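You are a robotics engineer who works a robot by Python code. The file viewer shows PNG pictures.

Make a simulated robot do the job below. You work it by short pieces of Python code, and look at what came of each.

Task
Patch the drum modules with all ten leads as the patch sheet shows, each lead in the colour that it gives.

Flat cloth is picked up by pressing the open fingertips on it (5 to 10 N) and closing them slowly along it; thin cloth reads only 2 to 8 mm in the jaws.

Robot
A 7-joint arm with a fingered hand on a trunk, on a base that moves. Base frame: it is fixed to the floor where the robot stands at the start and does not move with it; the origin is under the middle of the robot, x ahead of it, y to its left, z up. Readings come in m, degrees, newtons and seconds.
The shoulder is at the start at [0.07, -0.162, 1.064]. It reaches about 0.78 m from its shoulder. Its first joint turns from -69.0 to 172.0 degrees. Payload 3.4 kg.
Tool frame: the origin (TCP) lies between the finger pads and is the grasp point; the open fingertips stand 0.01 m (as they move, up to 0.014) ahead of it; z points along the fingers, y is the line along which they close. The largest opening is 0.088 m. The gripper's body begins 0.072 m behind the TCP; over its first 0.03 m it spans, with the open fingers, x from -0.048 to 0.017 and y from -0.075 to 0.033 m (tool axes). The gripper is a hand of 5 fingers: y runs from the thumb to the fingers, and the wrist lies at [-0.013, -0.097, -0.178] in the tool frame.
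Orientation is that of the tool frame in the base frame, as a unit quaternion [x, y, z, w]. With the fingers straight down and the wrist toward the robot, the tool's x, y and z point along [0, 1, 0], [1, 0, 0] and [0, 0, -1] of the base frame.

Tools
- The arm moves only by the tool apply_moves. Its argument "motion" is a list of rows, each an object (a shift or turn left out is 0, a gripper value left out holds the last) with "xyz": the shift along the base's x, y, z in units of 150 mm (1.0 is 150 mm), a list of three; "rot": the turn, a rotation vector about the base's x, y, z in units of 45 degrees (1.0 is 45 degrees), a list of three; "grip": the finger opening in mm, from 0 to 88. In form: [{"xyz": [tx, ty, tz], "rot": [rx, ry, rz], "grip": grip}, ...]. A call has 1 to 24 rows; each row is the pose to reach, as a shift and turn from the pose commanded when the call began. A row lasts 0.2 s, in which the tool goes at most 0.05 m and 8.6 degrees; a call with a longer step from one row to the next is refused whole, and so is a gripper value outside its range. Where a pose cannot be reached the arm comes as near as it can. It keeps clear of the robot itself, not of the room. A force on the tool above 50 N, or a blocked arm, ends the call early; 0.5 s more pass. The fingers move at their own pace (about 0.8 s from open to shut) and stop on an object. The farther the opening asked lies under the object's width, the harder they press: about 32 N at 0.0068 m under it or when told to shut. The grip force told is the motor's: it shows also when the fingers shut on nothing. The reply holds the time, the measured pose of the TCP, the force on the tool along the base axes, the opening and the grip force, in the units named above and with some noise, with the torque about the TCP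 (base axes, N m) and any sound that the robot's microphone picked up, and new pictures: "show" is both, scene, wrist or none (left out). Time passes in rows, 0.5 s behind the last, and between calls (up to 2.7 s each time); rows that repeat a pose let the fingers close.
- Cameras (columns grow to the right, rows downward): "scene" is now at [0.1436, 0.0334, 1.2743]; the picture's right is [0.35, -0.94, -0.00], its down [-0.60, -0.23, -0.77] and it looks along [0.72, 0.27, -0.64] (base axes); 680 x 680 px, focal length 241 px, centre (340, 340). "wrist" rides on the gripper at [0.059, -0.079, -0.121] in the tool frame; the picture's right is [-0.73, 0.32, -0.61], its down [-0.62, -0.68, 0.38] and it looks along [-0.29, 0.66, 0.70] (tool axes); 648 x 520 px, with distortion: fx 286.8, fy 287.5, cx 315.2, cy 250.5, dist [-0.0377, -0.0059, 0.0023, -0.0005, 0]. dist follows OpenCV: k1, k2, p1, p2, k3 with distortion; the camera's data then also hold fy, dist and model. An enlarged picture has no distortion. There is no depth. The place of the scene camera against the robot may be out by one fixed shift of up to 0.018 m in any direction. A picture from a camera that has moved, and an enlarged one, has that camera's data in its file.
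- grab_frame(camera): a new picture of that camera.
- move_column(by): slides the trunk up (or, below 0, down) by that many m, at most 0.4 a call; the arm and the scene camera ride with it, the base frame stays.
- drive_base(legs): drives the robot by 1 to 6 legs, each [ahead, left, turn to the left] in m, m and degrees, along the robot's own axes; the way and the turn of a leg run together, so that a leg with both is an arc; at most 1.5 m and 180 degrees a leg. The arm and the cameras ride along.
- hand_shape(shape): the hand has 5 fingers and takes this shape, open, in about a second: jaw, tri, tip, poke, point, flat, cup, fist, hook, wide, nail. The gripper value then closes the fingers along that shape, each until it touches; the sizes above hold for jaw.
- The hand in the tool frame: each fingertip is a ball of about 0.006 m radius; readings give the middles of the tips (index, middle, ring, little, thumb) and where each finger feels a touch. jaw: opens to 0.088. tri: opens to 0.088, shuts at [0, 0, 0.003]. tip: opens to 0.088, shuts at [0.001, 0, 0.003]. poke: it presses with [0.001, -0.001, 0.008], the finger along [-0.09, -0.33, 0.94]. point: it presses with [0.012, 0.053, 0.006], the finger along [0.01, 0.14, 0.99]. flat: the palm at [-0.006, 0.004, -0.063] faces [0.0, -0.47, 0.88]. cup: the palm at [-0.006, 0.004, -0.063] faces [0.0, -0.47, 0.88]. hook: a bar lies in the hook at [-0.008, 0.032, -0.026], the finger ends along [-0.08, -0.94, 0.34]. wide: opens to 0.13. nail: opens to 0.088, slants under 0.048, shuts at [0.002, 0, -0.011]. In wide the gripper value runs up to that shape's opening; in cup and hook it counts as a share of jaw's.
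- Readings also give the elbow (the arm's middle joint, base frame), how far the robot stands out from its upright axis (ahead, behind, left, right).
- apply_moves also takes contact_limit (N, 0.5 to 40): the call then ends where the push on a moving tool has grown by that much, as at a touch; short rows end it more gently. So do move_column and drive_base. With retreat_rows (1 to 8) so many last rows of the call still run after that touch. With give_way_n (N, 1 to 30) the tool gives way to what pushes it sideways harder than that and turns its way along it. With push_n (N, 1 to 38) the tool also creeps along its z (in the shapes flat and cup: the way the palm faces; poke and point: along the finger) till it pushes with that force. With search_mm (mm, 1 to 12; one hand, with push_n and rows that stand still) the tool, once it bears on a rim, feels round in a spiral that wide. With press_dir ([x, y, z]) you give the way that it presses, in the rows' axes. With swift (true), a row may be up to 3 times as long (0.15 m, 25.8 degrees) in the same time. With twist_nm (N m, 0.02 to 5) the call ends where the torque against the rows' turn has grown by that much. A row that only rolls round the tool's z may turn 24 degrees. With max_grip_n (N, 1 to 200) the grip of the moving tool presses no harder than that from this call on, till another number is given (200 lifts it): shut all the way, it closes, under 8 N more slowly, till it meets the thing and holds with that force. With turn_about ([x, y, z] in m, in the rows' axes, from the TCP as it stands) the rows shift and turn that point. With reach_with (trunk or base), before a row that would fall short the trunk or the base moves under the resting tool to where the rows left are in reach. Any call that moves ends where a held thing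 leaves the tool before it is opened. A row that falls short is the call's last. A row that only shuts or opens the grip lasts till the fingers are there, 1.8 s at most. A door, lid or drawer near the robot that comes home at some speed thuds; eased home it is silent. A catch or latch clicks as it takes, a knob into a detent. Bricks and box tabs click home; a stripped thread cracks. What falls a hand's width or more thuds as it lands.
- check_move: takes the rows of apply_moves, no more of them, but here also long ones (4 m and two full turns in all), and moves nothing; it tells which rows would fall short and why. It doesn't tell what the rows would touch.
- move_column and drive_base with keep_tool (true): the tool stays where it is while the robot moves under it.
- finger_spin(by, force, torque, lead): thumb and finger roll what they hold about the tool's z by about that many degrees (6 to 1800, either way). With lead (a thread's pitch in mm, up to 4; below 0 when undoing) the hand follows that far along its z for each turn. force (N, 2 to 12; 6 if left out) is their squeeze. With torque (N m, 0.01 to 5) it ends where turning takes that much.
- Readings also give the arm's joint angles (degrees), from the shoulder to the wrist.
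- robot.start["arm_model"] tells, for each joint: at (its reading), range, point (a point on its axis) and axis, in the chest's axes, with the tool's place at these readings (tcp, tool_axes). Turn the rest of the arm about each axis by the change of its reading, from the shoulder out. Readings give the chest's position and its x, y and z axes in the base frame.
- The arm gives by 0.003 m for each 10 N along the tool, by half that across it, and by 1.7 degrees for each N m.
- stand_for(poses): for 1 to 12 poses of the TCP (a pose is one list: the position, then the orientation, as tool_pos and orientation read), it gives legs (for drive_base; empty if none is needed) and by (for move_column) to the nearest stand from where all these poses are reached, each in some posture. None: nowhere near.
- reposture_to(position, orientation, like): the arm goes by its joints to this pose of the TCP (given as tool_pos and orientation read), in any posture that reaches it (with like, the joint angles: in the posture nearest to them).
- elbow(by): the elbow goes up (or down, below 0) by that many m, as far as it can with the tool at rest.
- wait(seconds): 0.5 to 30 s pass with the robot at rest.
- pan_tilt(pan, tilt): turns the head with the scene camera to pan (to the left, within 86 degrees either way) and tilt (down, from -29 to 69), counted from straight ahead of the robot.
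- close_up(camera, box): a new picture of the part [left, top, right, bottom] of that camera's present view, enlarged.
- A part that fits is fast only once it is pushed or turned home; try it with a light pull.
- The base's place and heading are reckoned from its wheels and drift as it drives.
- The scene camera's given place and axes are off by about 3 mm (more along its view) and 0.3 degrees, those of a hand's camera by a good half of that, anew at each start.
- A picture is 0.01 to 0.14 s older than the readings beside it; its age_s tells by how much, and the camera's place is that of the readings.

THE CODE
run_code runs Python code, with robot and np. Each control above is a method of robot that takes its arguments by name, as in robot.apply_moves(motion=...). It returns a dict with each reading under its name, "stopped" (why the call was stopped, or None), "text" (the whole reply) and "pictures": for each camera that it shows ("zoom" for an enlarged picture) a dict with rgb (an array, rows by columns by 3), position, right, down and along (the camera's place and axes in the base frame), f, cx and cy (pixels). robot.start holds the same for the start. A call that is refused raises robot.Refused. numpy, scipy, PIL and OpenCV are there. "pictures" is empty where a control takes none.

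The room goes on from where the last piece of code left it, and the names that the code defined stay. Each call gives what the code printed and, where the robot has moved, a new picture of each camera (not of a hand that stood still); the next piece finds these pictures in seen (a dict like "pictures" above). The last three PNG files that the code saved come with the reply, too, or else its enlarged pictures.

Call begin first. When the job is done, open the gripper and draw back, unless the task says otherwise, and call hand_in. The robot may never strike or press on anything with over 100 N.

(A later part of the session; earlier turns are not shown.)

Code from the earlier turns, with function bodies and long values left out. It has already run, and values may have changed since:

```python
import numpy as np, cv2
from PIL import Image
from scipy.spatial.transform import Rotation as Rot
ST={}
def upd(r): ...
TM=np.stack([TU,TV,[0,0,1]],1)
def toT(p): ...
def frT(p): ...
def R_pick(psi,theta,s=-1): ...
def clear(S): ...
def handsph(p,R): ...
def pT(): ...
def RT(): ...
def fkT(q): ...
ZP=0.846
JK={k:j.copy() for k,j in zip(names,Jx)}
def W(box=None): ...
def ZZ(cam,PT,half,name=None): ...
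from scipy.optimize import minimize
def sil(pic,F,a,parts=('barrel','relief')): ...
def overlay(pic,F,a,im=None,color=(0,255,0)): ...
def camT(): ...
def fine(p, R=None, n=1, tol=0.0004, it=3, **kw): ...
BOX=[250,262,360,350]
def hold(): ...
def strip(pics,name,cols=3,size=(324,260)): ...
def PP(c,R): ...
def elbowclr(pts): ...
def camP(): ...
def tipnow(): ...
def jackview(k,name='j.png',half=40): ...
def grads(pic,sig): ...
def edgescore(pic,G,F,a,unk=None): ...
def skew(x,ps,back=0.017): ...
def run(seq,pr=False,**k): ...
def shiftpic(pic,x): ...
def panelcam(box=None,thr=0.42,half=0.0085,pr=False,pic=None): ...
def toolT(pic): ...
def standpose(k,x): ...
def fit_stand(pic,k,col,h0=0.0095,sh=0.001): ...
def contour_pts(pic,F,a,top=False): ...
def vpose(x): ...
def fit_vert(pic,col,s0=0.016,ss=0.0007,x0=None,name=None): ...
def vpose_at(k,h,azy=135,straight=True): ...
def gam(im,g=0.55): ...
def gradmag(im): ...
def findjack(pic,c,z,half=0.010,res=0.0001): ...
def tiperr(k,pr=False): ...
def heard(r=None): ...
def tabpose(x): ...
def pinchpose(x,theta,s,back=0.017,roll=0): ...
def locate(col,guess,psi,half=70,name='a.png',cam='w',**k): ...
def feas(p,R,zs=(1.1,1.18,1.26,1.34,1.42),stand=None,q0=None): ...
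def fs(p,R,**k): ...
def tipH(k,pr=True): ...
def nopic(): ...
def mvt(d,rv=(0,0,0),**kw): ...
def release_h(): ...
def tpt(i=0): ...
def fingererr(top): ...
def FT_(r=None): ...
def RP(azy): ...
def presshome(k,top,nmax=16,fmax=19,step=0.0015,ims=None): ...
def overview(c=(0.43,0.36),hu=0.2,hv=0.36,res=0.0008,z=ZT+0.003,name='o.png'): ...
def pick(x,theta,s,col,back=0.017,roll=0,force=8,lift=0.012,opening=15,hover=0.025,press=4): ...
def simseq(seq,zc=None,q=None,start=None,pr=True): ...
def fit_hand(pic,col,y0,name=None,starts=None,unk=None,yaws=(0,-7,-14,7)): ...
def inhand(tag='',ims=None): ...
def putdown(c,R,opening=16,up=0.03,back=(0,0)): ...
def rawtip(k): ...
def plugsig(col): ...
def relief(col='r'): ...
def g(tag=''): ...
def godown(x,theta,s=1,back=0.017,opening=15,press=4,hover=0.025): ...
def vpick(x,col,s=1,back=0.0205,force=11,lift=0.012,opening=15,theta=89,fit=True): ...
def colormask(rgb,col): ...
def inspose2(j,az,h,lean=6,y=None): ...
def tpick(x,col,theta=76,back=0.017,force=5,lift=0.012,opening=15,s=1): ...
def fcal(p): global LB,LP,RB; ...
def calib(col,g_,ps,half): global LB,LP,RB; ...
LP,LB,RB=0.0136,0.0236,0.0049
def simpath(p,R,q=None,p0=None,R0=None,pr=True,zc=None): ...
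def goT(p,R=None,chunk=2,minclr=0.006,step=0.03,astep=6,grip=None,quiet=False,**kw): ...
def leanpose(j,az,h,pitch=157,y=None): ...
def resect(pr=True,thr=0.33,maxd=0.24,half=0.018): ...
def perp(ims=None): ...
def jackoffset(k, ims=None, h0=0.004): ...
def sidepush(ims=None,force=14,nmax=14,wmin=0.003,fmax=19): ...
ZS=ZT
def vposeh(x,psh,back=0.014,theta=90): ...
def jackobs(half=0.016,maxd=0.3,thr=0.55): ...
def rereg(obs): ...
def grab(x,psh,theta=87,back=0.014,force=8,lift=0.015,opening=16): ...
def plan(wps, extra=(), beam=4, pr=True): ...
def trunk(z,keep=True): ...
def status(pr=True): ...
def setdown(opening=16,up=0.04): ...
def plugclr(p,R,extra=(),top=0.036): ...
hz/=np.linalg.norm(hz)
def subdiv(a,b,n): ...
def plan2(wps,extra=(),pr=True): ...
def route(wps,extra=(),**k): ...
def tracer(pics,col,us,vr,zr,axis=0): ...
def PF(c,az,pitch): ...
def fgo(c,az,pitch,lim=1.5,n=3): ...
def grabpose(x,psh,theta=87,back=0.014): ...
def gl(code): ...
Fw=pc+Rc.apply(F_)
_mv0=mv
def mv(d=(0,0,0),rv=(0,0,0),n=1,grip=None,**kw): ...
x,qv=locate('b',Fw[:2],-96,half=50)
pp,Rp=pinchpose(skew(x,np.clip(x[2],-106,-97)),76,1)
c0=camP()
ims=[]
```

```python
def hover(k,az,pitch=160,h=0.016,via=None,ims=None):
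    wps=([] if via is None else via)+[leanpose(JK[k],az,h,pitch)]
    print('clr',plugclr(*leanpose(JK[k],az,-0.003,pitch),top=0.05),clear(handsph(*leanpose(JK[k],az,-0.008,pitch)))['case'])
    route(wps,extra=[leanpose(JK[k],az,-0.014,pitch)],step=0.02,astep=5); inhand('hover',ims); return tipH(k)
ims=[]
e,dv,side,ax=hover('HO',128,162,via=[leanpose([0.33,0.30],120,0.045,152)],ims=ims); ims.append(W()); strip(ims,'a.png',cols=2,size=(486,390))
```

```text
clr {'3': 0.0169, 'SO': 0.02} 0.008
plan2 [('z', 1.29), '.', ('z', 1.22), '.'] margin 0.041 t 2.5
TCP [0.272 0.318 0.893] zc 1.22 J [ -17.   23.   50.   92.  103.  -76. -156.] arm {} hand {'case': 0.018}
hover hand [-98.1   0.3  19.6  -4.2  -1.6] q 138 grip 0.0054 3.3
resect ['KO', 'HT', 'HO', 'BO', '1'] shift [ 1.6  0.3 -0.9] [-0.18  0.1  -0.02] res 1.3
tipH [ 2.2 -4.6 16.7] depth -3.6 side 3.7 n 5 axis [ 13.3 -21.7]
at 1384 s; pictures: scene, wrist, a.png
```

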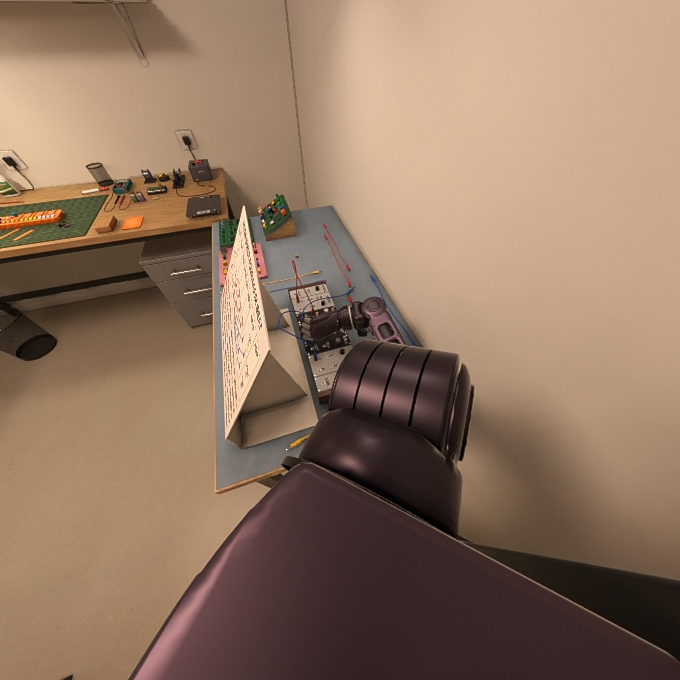

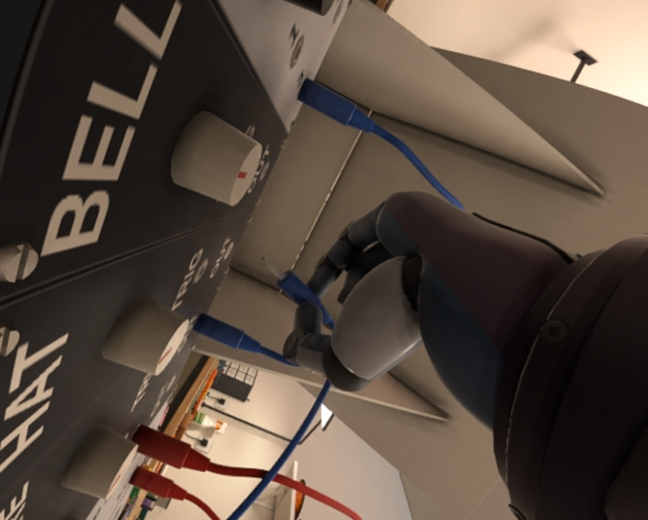

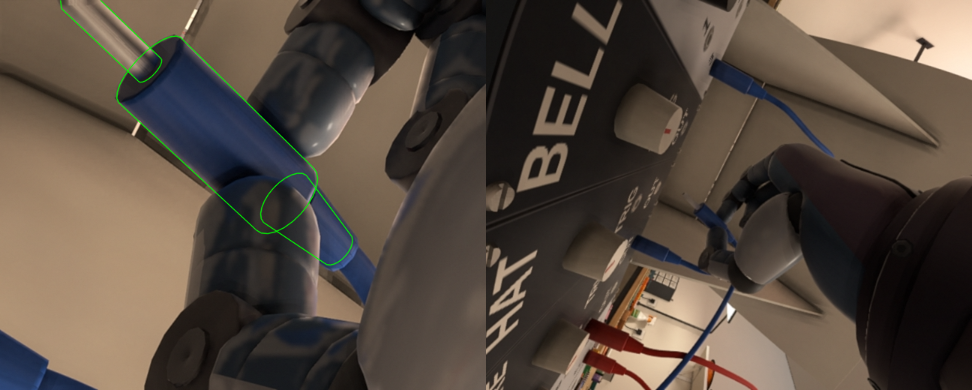

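```python
r=mv(-e+[0,0,0.009]+dv*0.0007,n=4,contact_limit=1.5); inhand(); e,dv,side,ax=tipH('HO')
r=mv(-e+[0,0,0.0035]+dv*0.0007,n=3,contact_limit=1.5); inhand(); e,dv,side,ax=tipH('HO'); jackview('HO',half=30); g('')
```

```text
hand [-95.1  -0.1  19.3  -4.7  -1.2] q 139 grip 0.0054 2.5
resect ['KO', 'HT', '1'] shift [ 1.5  0.  -1.3] [-0.05 -0.04  0.39] res 0.5
tipH [-2.2  1.7  8.2] depth 2.6 side -1.0 n 3 axis [ 12.1 -19.1]
 hand [-95.2  -0.3  19.3  -4.7  -1.2] q 140 grip 0.0054 2.9
resect ['HT', '1'] shift [1.6 0.  0. ] [-0.2  -0.   -0.03] res 0.3
tipH [0.2 0.9 3.2] depth 0.1 side -0.9 n 2 axis [ 12.3 -19.3]
 w 5.4 N 2.9 Fz -0.1 tips [ 2.9  6.9 -9.3] [  2.3 -10.6 -12.2] t [ 3.5  2.9 -9. ] [ 2.5 -7.3 -9.7]
at 1386 s; pictures: scene, wrist, j.png
```

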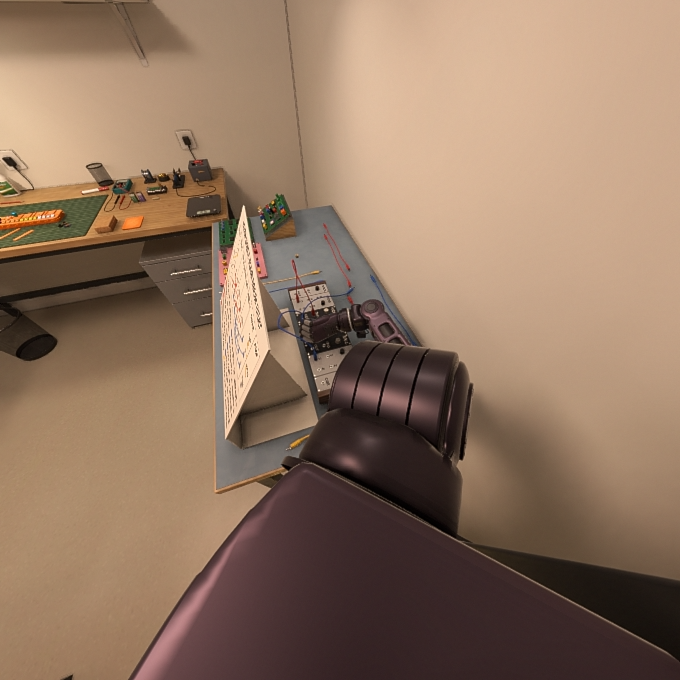

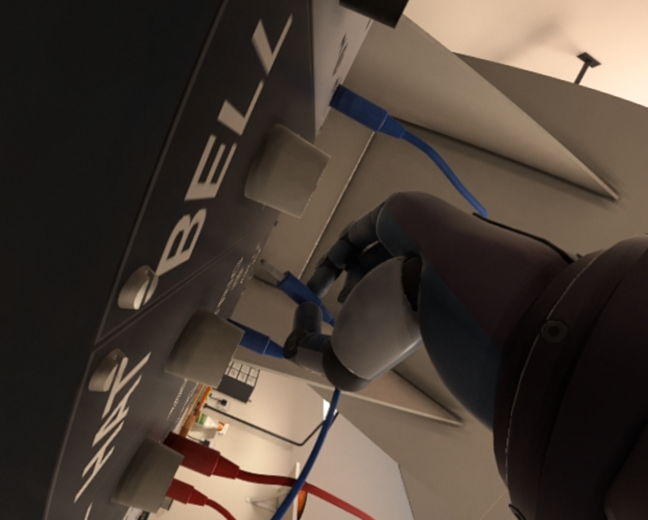

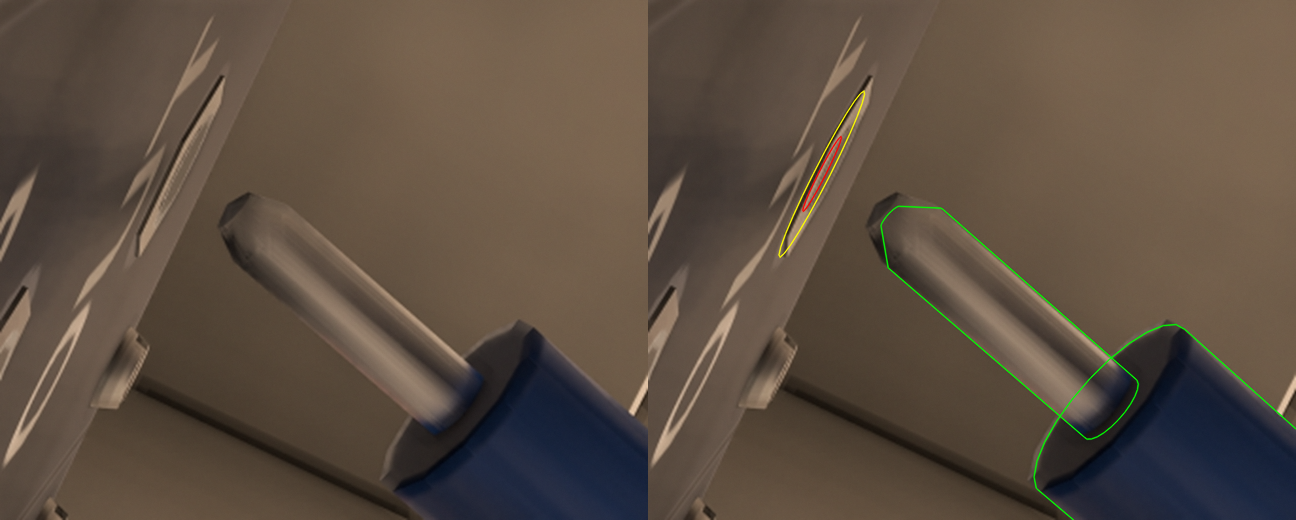

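```python
JB2=[228,232,304,293]
def down(total,step=0.002,lim=1.5,ims=None):
    d=0
    while d<total-1e-6:
        r=mv([0,0,-step],n=2,contact_limit=lim); d+=step
        print(round(d*1000,1),r['force'],r['stopped'] and 'STOP',r['grip_width'],end=' | ')
        if ims is not None: ims.append(W(JB2))
        if r['stopped'] or r['force'][2]>lim+0.5: break
    print(); return r,d
r=mv(side*0.0007+dv*0.0005,n=2); ims=[W(JB2)]
r,d=down(0.0055,step=0.0014,lim=1.0,ims=ims); inhand('',ims); print((rawtip('HO')*1000).round(1)); strip(ims,'a.png')
```

```text
1.4 [0.0, -0.7, -1.0] None 0.0054 | 2.8 [-0.2, -0.7, -0.2] None 0.0054 | 4.2 [-0.2, -1.4, -0.2] None 0.0054 | 5.6 [0.0, -0.1, -0.3] None 0.0052 | 
 hand [-96.7   0.2  18.6  -5.7  -1.4] q 146 grip 0.0052 2.8
[-1.8 -1.3 -0.3]
at 1390 s; pictures: scene, wrist, a.png
```

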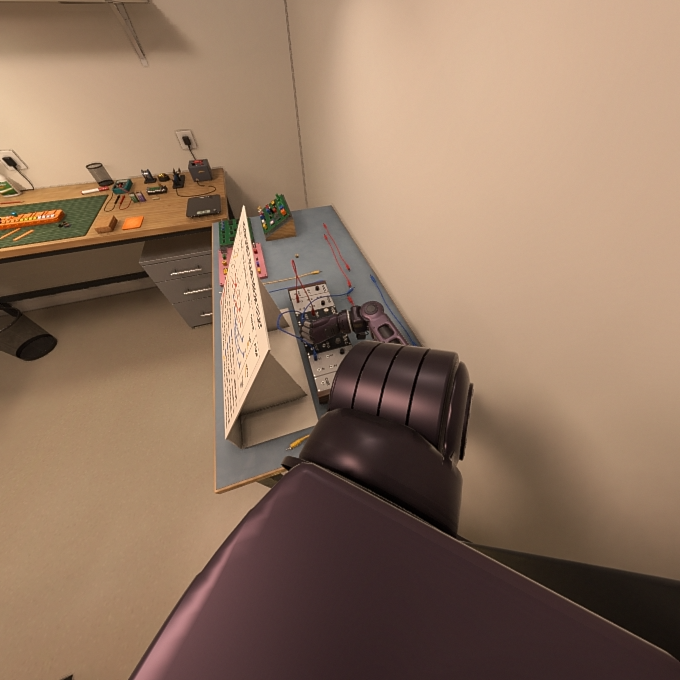

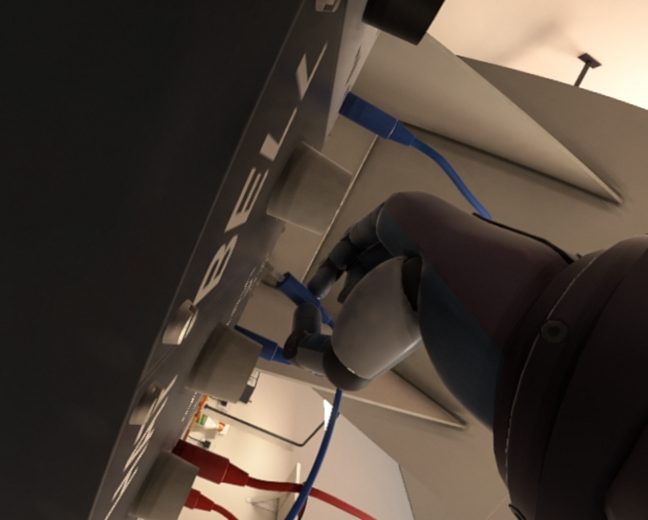

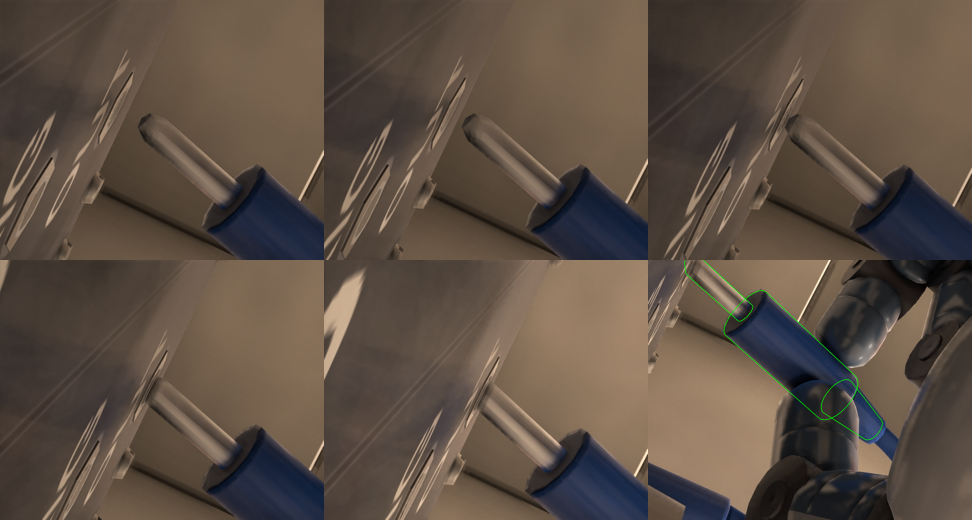

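```python
ims=[]
hy=RT().apply([0,1,0]); tp,aw=tipnow()
rv=np.cross(aw,[0,0,-1.]); rv/=np.linalg.norm(rv)
print(clear(handsph(pT(),Rot.from_rotvec(rv*5,degrees=True)*RT())))
r=mvt([0,0,-0.0004],rv*5,n=3,contact_limit=2); g('rot'); ims.append(W(JB2)); inhand('',ims); tp,aw=tipnow(); print(np.degrees(aw[:2]))
dxy=np.r_[aw[:2]*(ST['y'][2]+LP),0]; print(dxy)
for i in range(3):
    r=mv(dxy/6+[0,0,0.0],n=2); print(FT_().round(1),r['grip_width']); ims.append(W(JB2))
inhand('',ims); strip(ims,'a.png')
```

```text
{'wall': 0.119, 'table': 0.022, 'case': 0.005, 'sheet': 0.038, 'lamp': 0.72}
rot w 5.2 N 3.1 Fz -0.5 tips [  3.    6.8 -11.2] [  1.9 -12.  -11.1] t [ 1.6  1.8 -7.4] [ 0.7 -6.6 -7.5]
 hand [-116.    -1.5    0.8   -4.8   -2.3] q 87 grip 0.0052 3.1
[ 22.0186 -28.6757]
[ 0.0055 -0.0072  0.    ]
[-0.1 -0.1 -0.2] 0.005
[-0.3  1.1  0.3] 0.0041
[-0.4  0.4 -0.4] 0.004
 hand [-108.4   -2.7    5.2   -7.1   -1.9] q 86 grip 0.004 3.1
at 1393 s; pictures: scene, wrist, a.png
```

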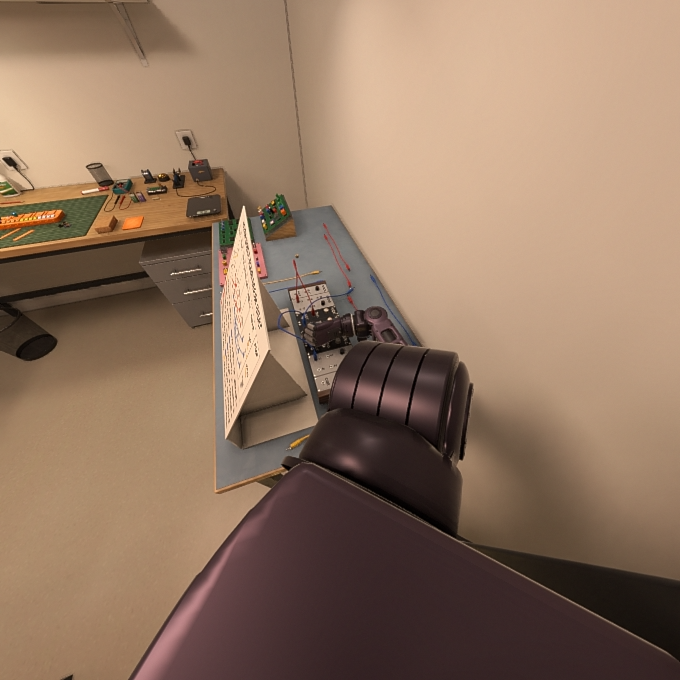

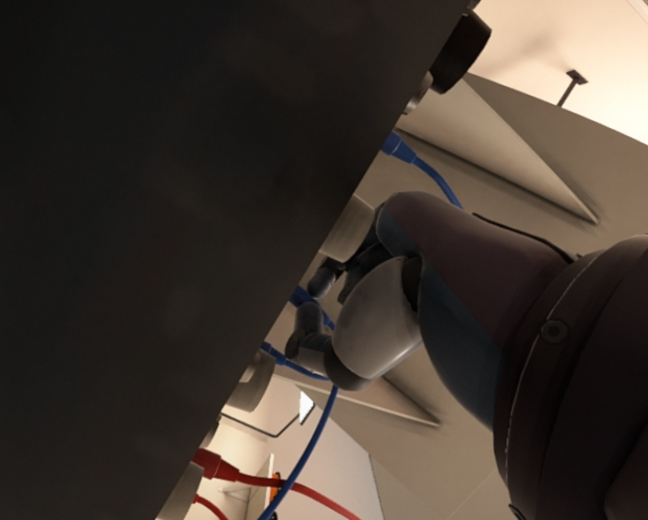

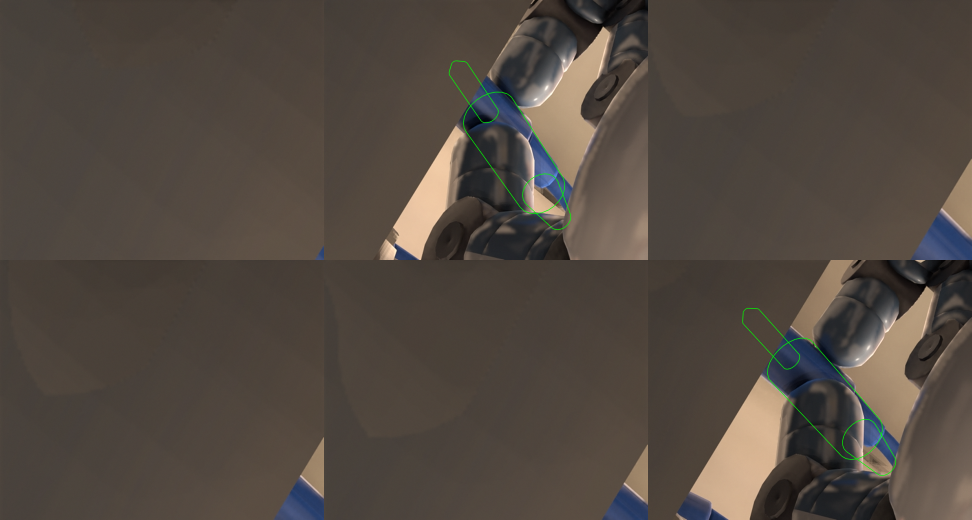

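```python
g('now'); a=W(BOX); b=ZZ('h',[0.29,0.31,0.88],28); strip([a,b],'a.png',cols=2,size=(648,560)); print(camP()-[*JK['HO'],ZP], toT(W()['position']))
```

```text
now w 4.0 N 3.1 Fz -0.4 tips [  3.    7.2 -10.7] [  2.5 -11.3 -10.7] t [-0.1  3.4 -4.7] [-1.3 -6.9 -4.9]
[-0.0032  0.0018  0.03  ] [0.4146 0.2613 0.8417]
at 1393 s; pictures: a.png
```

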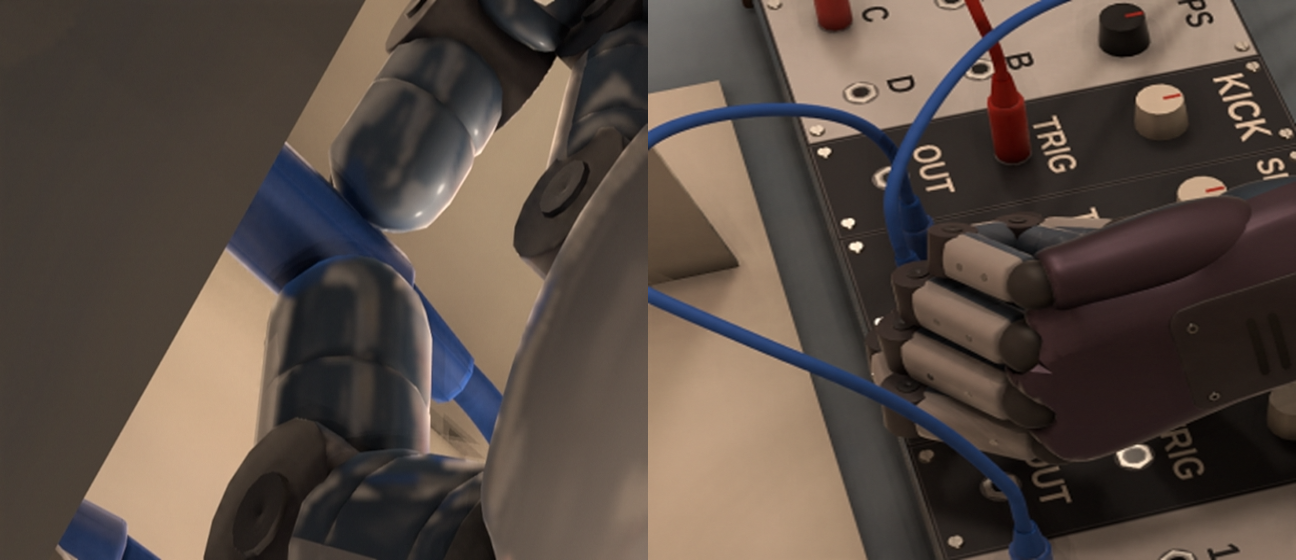

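```python
ST['y']=np.array([-97,0,0.0186,-0.0095,-0.0015])
r=mv(hz*0.002+[0,0,0.007],n=3); g('up')
r=mv([0.004,0,0.017],n=4); g('up2')
if r['grip_width']>0.002:
    run([PP(camP()+[0.025,0,0.008],R_pick(-55,152,1))],step=0.01,astep=3); g('b')
a=W(BOX); b=ZZ('h',[0.33,0.35,0.88],50); strip([a,b],'a.png',cols=2,size=(648,560))
```

```text
up w 4.0 N 3.6 Fz -0.7 tips [  3.    7.2 -10.7] [  2.5 -11.3 -10.7] t [ 0.7  3.  -5.5] [-0.5 -6.7 -5.5]
up2 w 4.1 N 2.7 Fz -1.2 tips [  3.    7.2 -10.7] [  2.5 -11.3 -10.7] t [-0.5  3.  -4.8] [-1.2 -6.6 -4.8]
TCP [0.3   0.315 0.906] zc 1.22 J [ -19.   24.   55.   98.   94.  -80. -142.] arm {} hand {}
b w 0.2 N 0.1 Fz 0.2 tips [  4.1   2.4 -10.5] [  1.8  -8.2 -11.8] t None None
at 1400 s; pictures: scene, wrist, a.png
```

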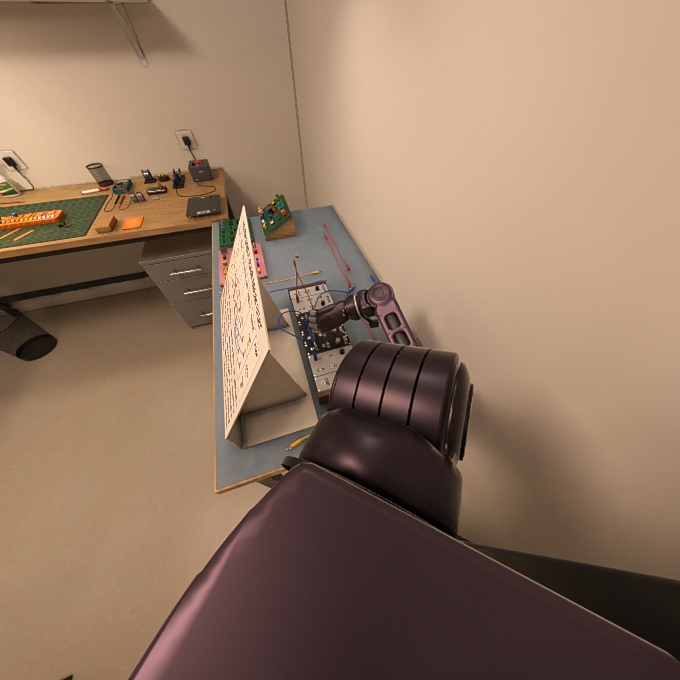

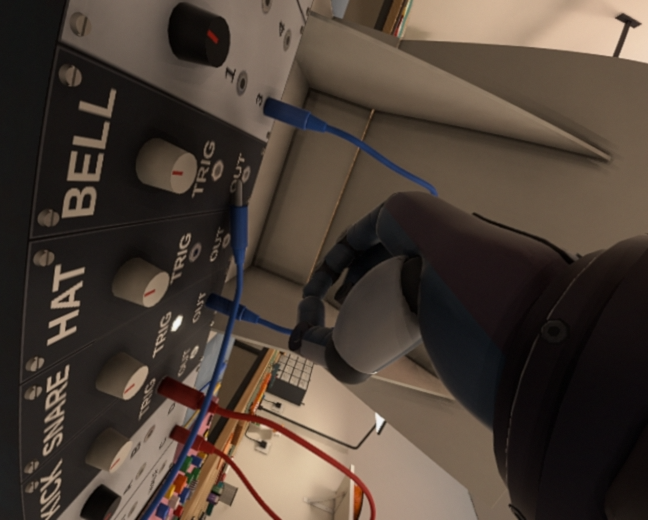

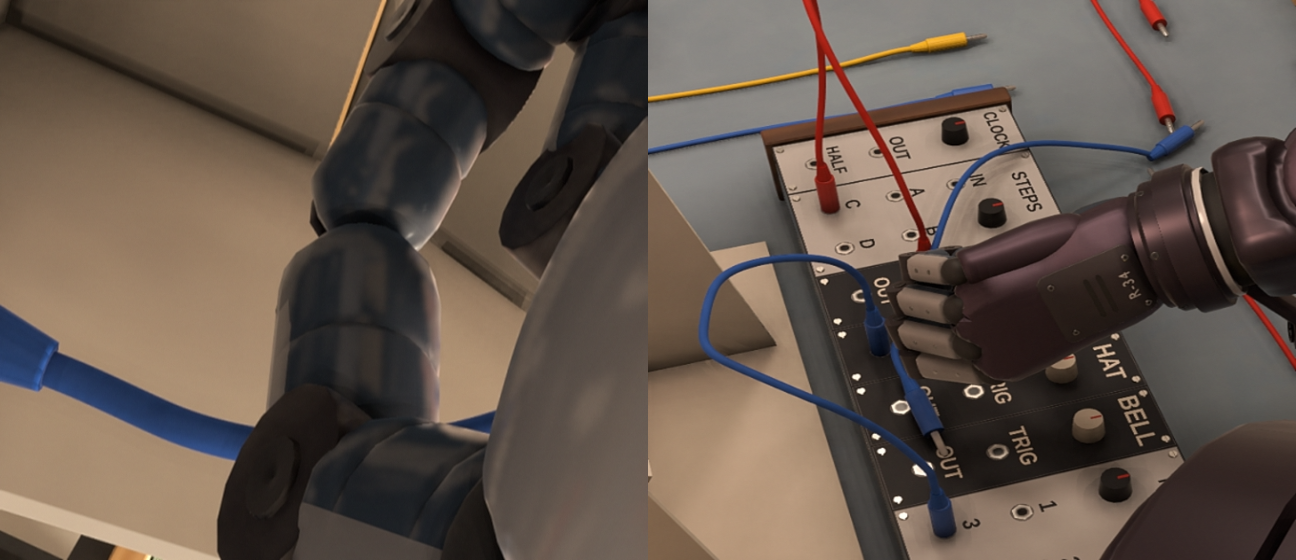

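```python
MISH=['blue B3 plug slipped 3 cm onto panel']
mv(grip=16,max_grip_n=5)
v1=ZZ('w',[0.29,0.285,0.855],60)
route([PP([0.325,0.30,0.925],R_pick(-70,130,1)),PP([0.305,0.30,0.915],R_pick(-92,97,1))])
v2=ZZ('w',[0.29,0.285,0.855],70); h1=ZZ('h',[0.29,0.285,0.855],30)
strip([v1,v2,h1],'a.png',cols=3,size=(430,345))
```

```text
plan2 [('z', 1.29), '.', ('z', 1.43), '.'] margin 0.074 t 2.6
TCP [0.304 0.303 0.904] zc 1.43 J [ -6.  27.  34.  66.  64. -70. -95.] arm {} hand {}
at 1412 s; pictures: scene, wrist, a.png
```

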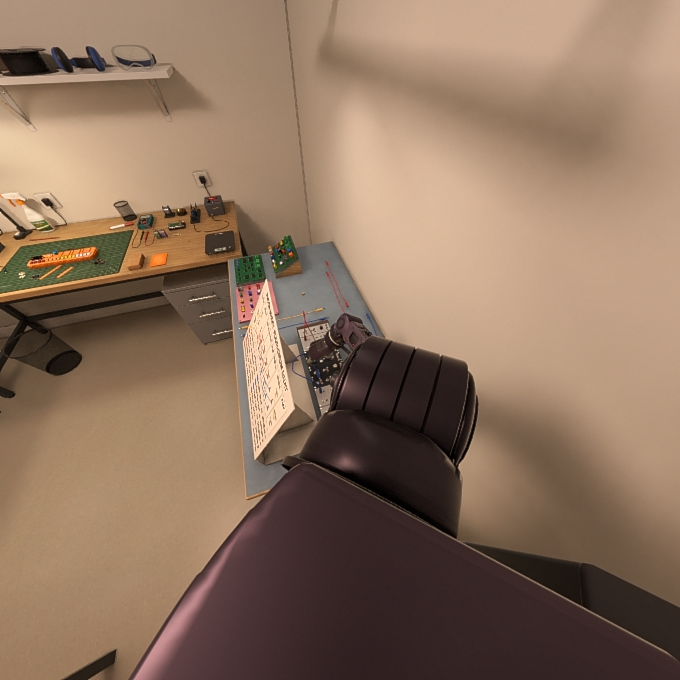

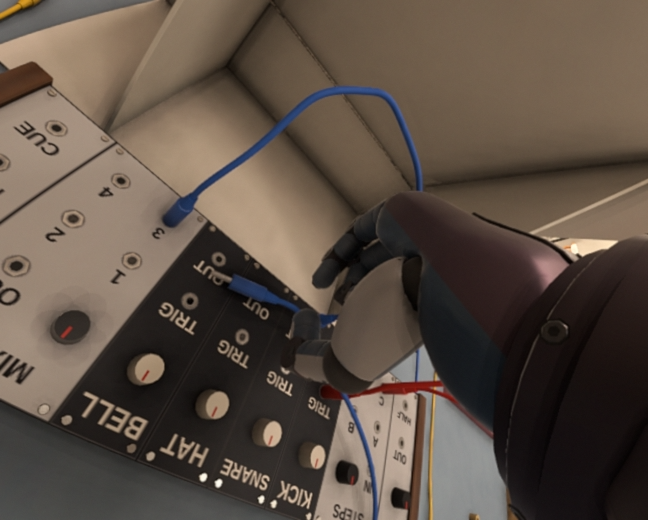

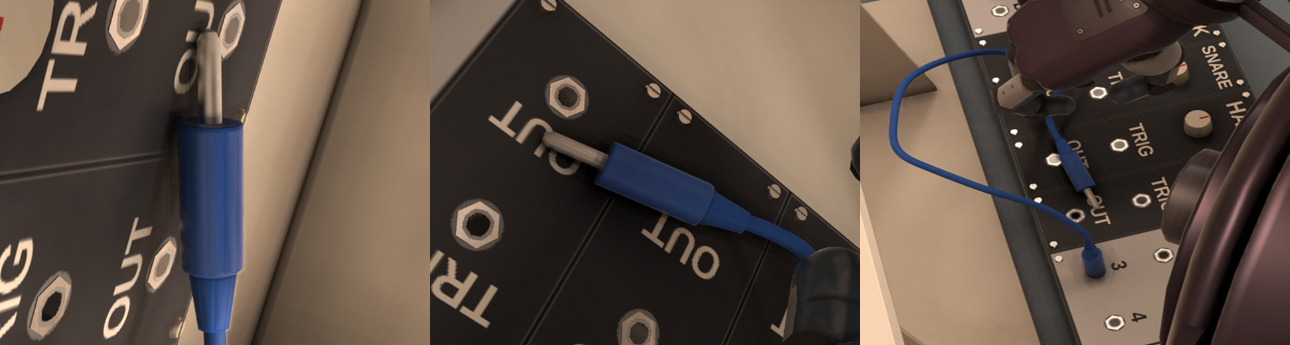

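```python
def pose3(y):
    ps,el=np.radians(y[3:5]); a=np.array([np.cos(ps)*np.cos(el),np.sin(ps)*np.cos(el),np.sin(el)]); return frT(y[:3]),TM@a
def fit3(pics,col,y0,name='a.png'):
    ws=[]; 
    for p in pics:
        m=cv2.morphologyEx(colormask(p['rgb'],col),cv2.MORPH_CLOSE,np.ones((7,7),'uint8')); ws.append((m*2-1).astype('float32'))
    A=[max(sil(p,*pose3(np.array(y0))).sum()/255,1) for p in pics]; S=np.array([0.001,0.001,0.001,3,3]); Gs=[grads(p,1.6) for p in pics]
    cs=lambda y:sum(float(cv2.sumElems(w*sil(p,*pose3(y)))[0])/255/a for p,w,a in zip(pics,ws,A))
    def nm(f,x0,kk):
        o=minimize(lambda y:f(x0+y*S),np.zeros(5),method='Nelder-Mead',options=dict(initial_simplex=np.vstack([np.zeros(5),kk*np.eye(5)]),xatol=0.04,fatol=0.05,maxfev=500)); return x0+o.x*S
    y=np.array(y0,float)
    for kk in (4,1.5): y=nm(lambda y:-cs(y)*150,y,kk)
    y=nm(lambda y:-cs(y)*100-0.5*sum(edgescore(p,G_,*pose3(y)) for p,G_ in zip(pics,Gs)),y,0.5)
    print('fit3',y.round(4),round(cs(y)/len(pics),2))
    if name: strip([overlay(p,*pose3(y)) for p in pics],name,cols=len(pics),size=(486,390))
    return y
y3=fit3([v1,v2],'b',[0.289,0.277,0.852,-85,-12])
```

```text
fit3 [  0.2931   0.2771   0.8527 -81.6201 -15.0017] 0.89
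at 1412 s; pictures: a.png
```

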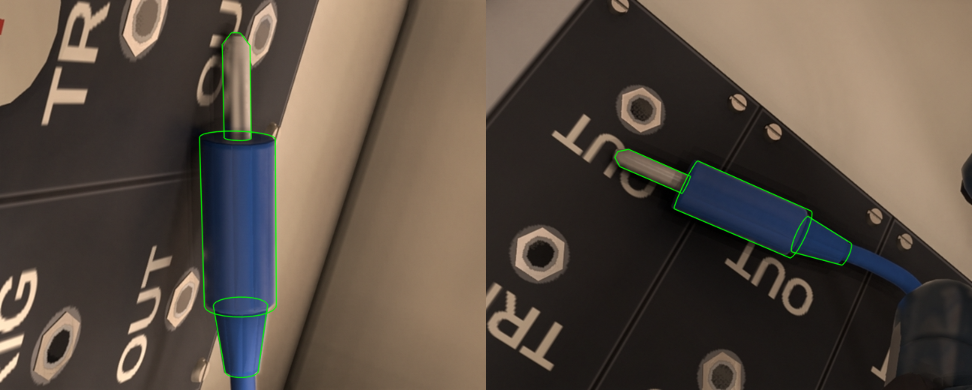

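```python
def airpose(y3,back=0.020,off=0.0022,dth=0,psh=None):
    ps,el=np.radians(y3[3:5]); a=np.array([np.cos(ps)*np.cos(el),np.sin(ps)*np.cos(el),np.sin(el)])
    R=R_pick(y3[3] if psh is None else psh,90-y3[4]+dth,1); c=y3[:3]-a*back-R.apply([0,-0.001,off]); return PP(c,R)
pp,Rp=airpose(y3); zt=Rp.apply([0,0,1]); ims=[]
route([(pp-zt*0.025,Rp)],extra=[(pp,Rp)])
fine(pp-zt*0.012,Rp,contact_limit=2,it=2); ims.append(W(BOX))
fine(pp,Rp,n=4,contact_limit=1.5,it=2); g('at'); ims.append(W(BOX))
ST['y']=np.array([-90,0,0.020,-0.0022,-0.001]); inhand('',ims); strip(ims,'a.png',cols=3,size=(430,345))
```

```text
plan2 ['.'] margin 0.111 t 0.2
TCP [0.289 0.293 0.875] zc 1.43 J [  -5.   25.   32.   61.   67.  -65. -112.] arm {} hand {}
at w 16.1 N 0.1 Fz -0.2 tips [ 1.8 14.1 -9.9] [  2.9 -14.6 -11.5] t None None
 hand [-91.2  -0.9  17.9  -2.7   0.6] q 215 grip 0.0161 0.1
at 1418 s; pictures: scene, wrist, a.png
```

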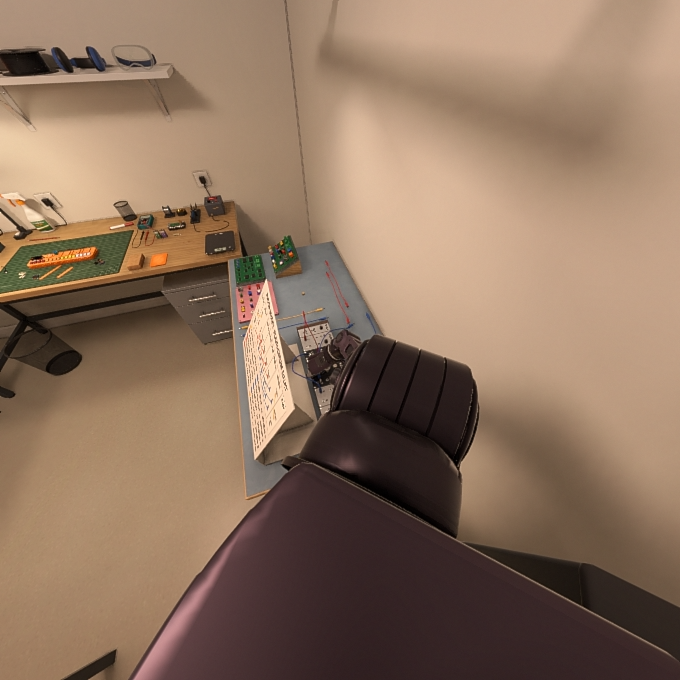

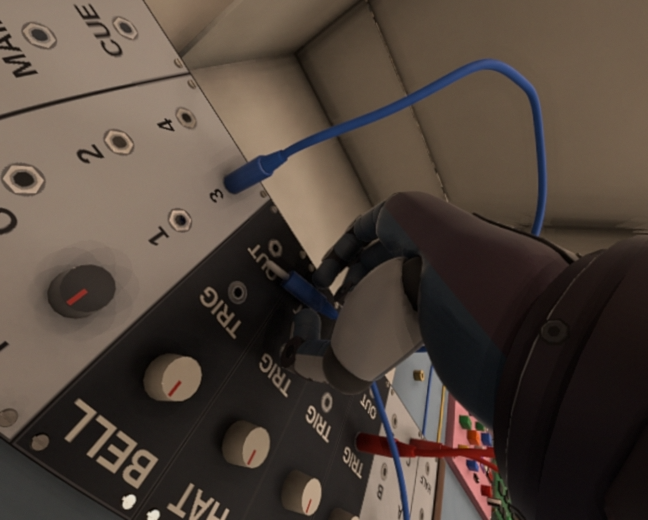

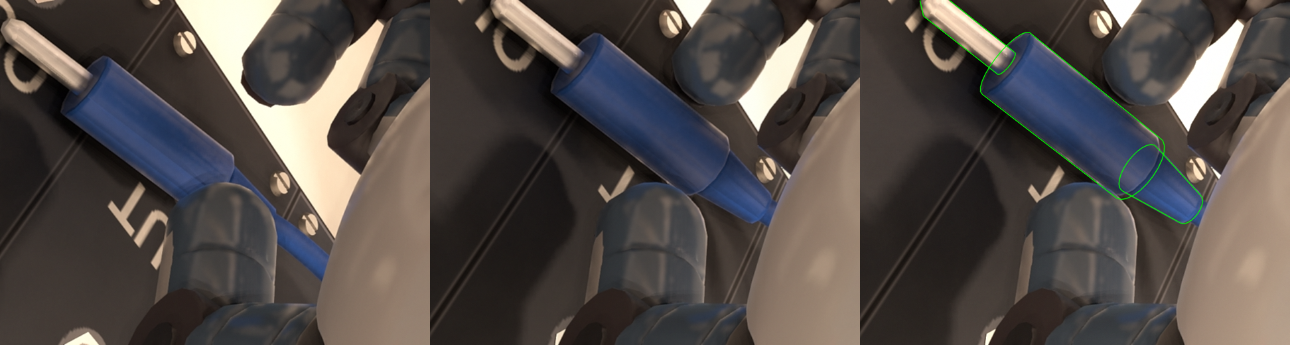

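```python
ims=[]; xt=RT().apply([1,0,0])
r=mv(-xt*0.0015+zt*0.0006,n=2)
r=mv(grip=0,n=6,max_grip_n=5); g('5N'); ST['y']=np.array([-90,0,0.0195,-0.0022,-0.001]); inhand('',ims)
r=mv(grip=0,n=6,max_grip_n=11); g('11N'); inhand('',ims)
r=mv([0,0,0.015],n=3); g('lift'); inhand('',ims); strip(ims,'a.png',cols=3,size=(430,345))
```

```text
5N w 0.2 N 4.6 Fz 3.5 tips [  4.2   2.9 -10.8] [  2.4  -7.8 -12.8] t [ 3.9 -1.3 -9. ] None
 hand [-108.8   -3.2   18.3  -10.2   -4.4] q 214 grip 0.0002 4.6
11N w 0.2 N 4.9 Fz 4.2 tips [  4.2   2.9 -10.8] [  2.4  -7.8 -12.8] t None None
 hand [-107.8   -2.4   18.3  -10.    -4.5] q 214 grip 0.0002 4.9
lift w 0.2 N 11.0 Fz -0.3 tips [  3.1   1.9 -11.1] [  2.2  -6.  -12.7] t None None
 hand [-104.9   -0.5   20.1  -11.9   -3.9] q 191 grip 0.0002 11.0
at 1424 s; pictures: scene, wrist, a.png
```

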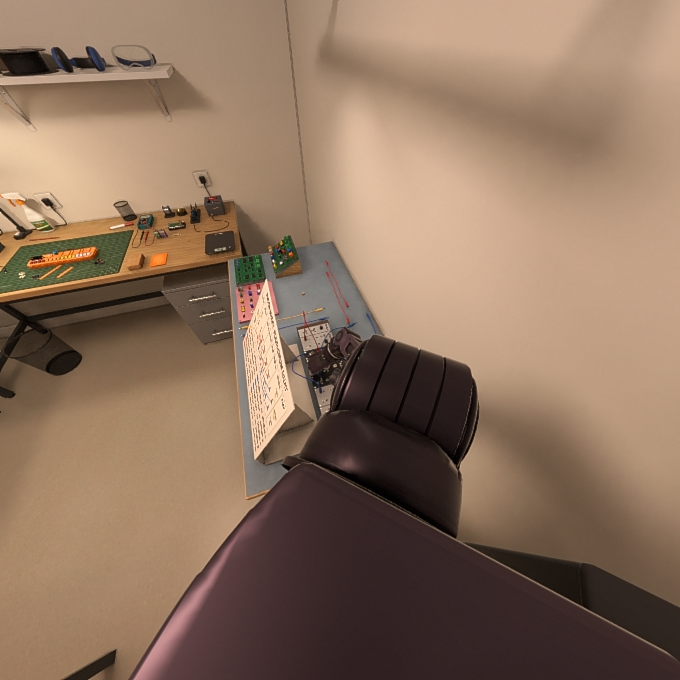

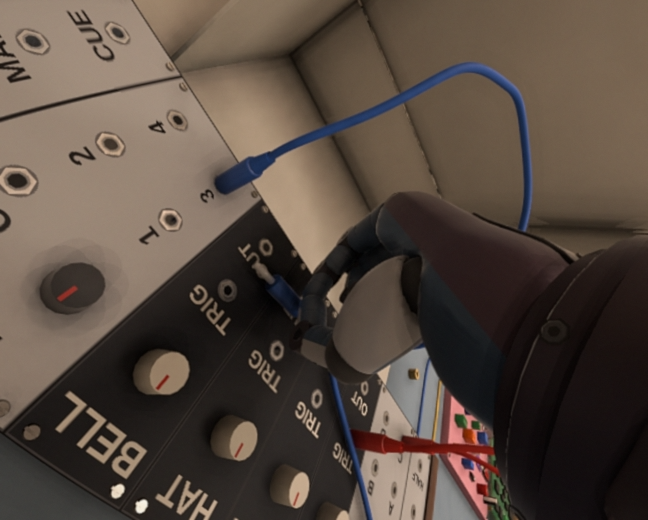

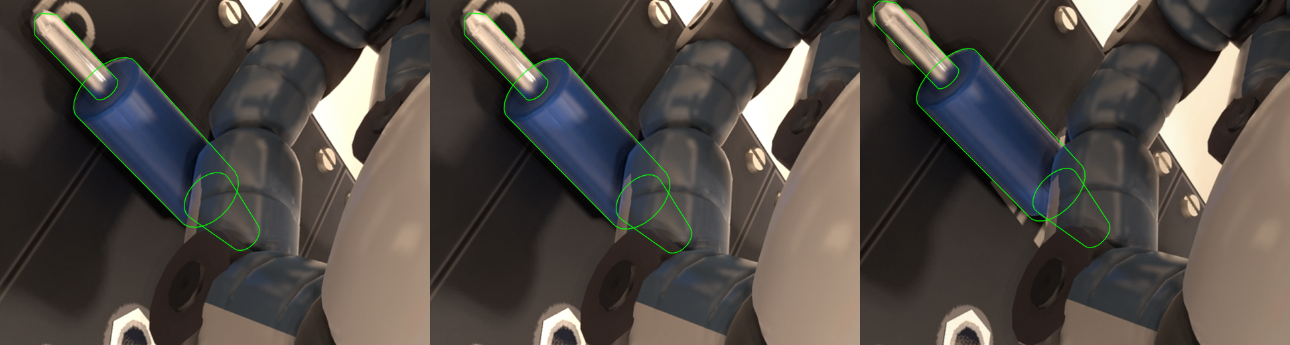

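```python
mv(grip=16,n=3,max_grip_n=5); mv([0,0,0.006],n=2)
z1=panelcam([170,200,400,385],thr=0.4,half=0.0095,pr=True)
def fit_lean(z,col,y0,tipz=None,name='a.png'):
    # plug with its tip resting on the surface: u,v of the front face, heading, elevation
    def full(y):
        el=np.radians(y[3]); hF=max(RB*np.cos(el),0.0012-LP*np.sin(el)) if el<0 else RB*np.cos(el)+LB*np.sin(el)
        return np.array([y[0],y[1],ZS+hF,y[2],y[3]])
    m=cv2.morphologyEx(colormask(z['rgb'],col),cv2.MORPH_CLOSE,np.ones((7,7),'uint8')); w=(m*2-1).astype('float32'); G_=grads(z,1.6); S=np.array([0.001,0.001,3,3])
    A=sil(z,*pose3(full(y0))).sum()/255; cs=lambda y:float(cv2.sumElems(w*sil(z,*pose3(full(y))))[0])/255/A
    def nm(f,x0,kk):
        o=minimize(lambda y:f(x0+y*S),np.zeros(4),method='Nelder-Mead',options=dict(initial_simplex=np.vstack([np.zeros(4),kk*np.eye(4)]),xatol=0.03,fatol=0.05,maxfev=400)); return x0+o.x*S
    y=np.array(y0,float)
    for kk in (3,1): y=nm(lambda y:-cs(y)*150,y,kk)
    for kk in (0.7,0.4): y=nm(lambda y:-cs(y)*80-edgescore(z,G_,*pose3(full(y))),y,kk)
    print('lean fit',full(y).round(4),round(cs(y),2)); Image.fromarray(overlay(z,*pose3(full(y)))).save(name); return full(y)
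ZS=ZP
dpc=toT(z1['position'])-toT(W()['position']); print('cam shift',dpc*1000)
z2=W([225,235,345,331]); 
for k_ in ('position','right','down','along'): z2[k_]=z1[k_]
y3=fit_lean(z2,'b',[0.293,0.277,-82,-14])
pc,Rc=toolT(z1); print(pc-camT()[0])
```

```text
panel ['HT', 'HO', 'BT', 'BO'] shift [ 1.8 -0.4 -0. ] [-0.01  0.06 -0.05] res 0.5
cam shift [ 1.9018 -0.5214 -0.1567]
lean fit [  0.3021   0.2752   0.8574 -69.2992  16.5634] 0.66
[ 0.0019 -0.0005 -0.0001]
at 1426 s; pictures: scene, wrist, a.png
```

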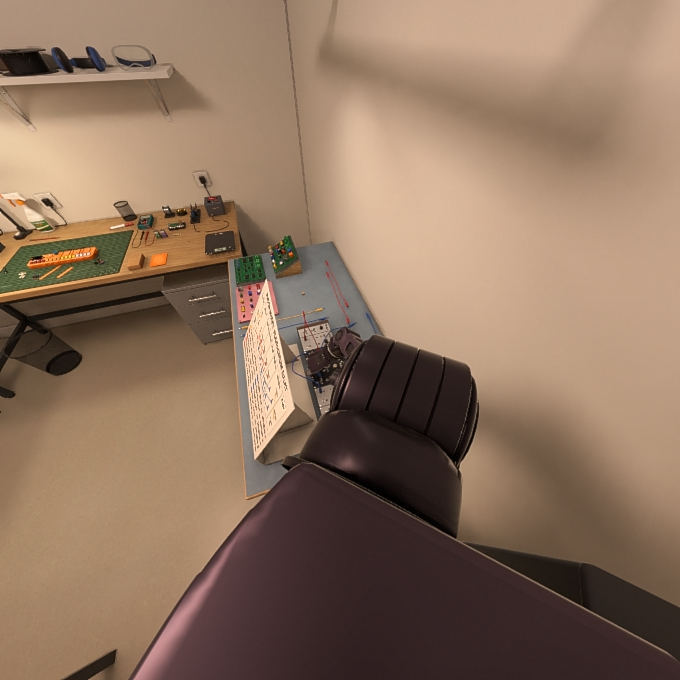

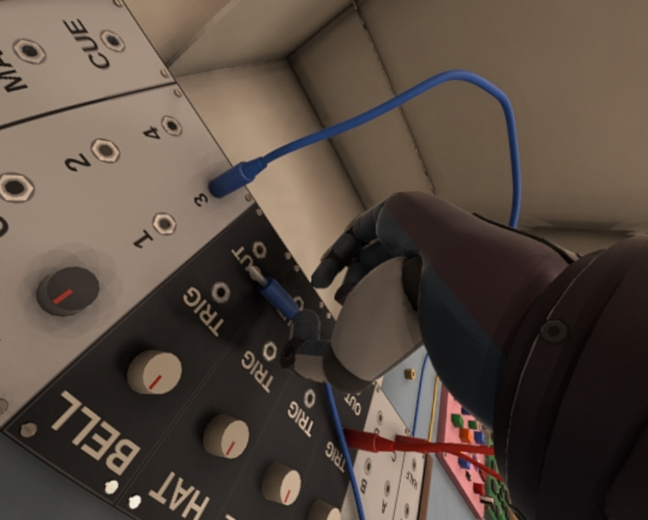

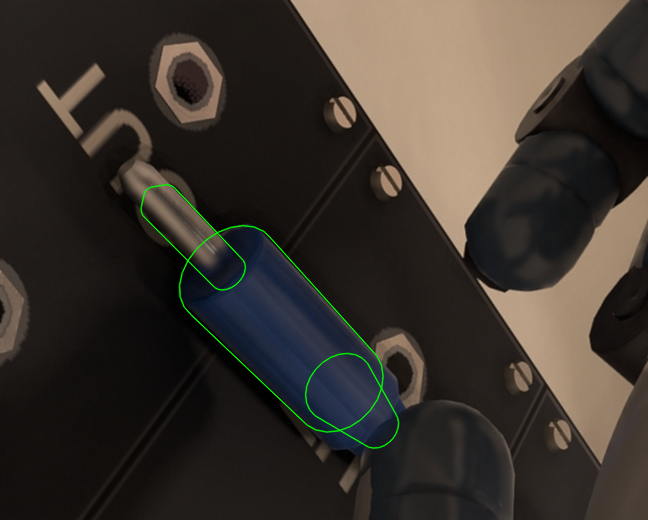

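```python
route([PP([0.30,0.305,0.895],R_pick(-85,92,1))])
x,qv=locate('b',[0.294,0.277],-85,half=50)
z2=ZZ('w',[0.293,0.285,0.851],50); y3=fit_lean(z2,'b',[x[0],x[1],x[2],-2],name='b.png')
```

```text
plan2 ['.'] margin 0.116 t 0.1
TCP [0.301 0.307 0.884] zc 1.43 J [   3.   33.   25.   48.   70.  -72. -104.] arm {} hand {}
plug [  0.296    0.2769 -81.6046] fit 0.9 217
lean fit [  0.2961   0.277    0.8511 -81.3698   0.4387] 0.88
at 1427 s; pictures: scene, wrist, a.png, b.png
```

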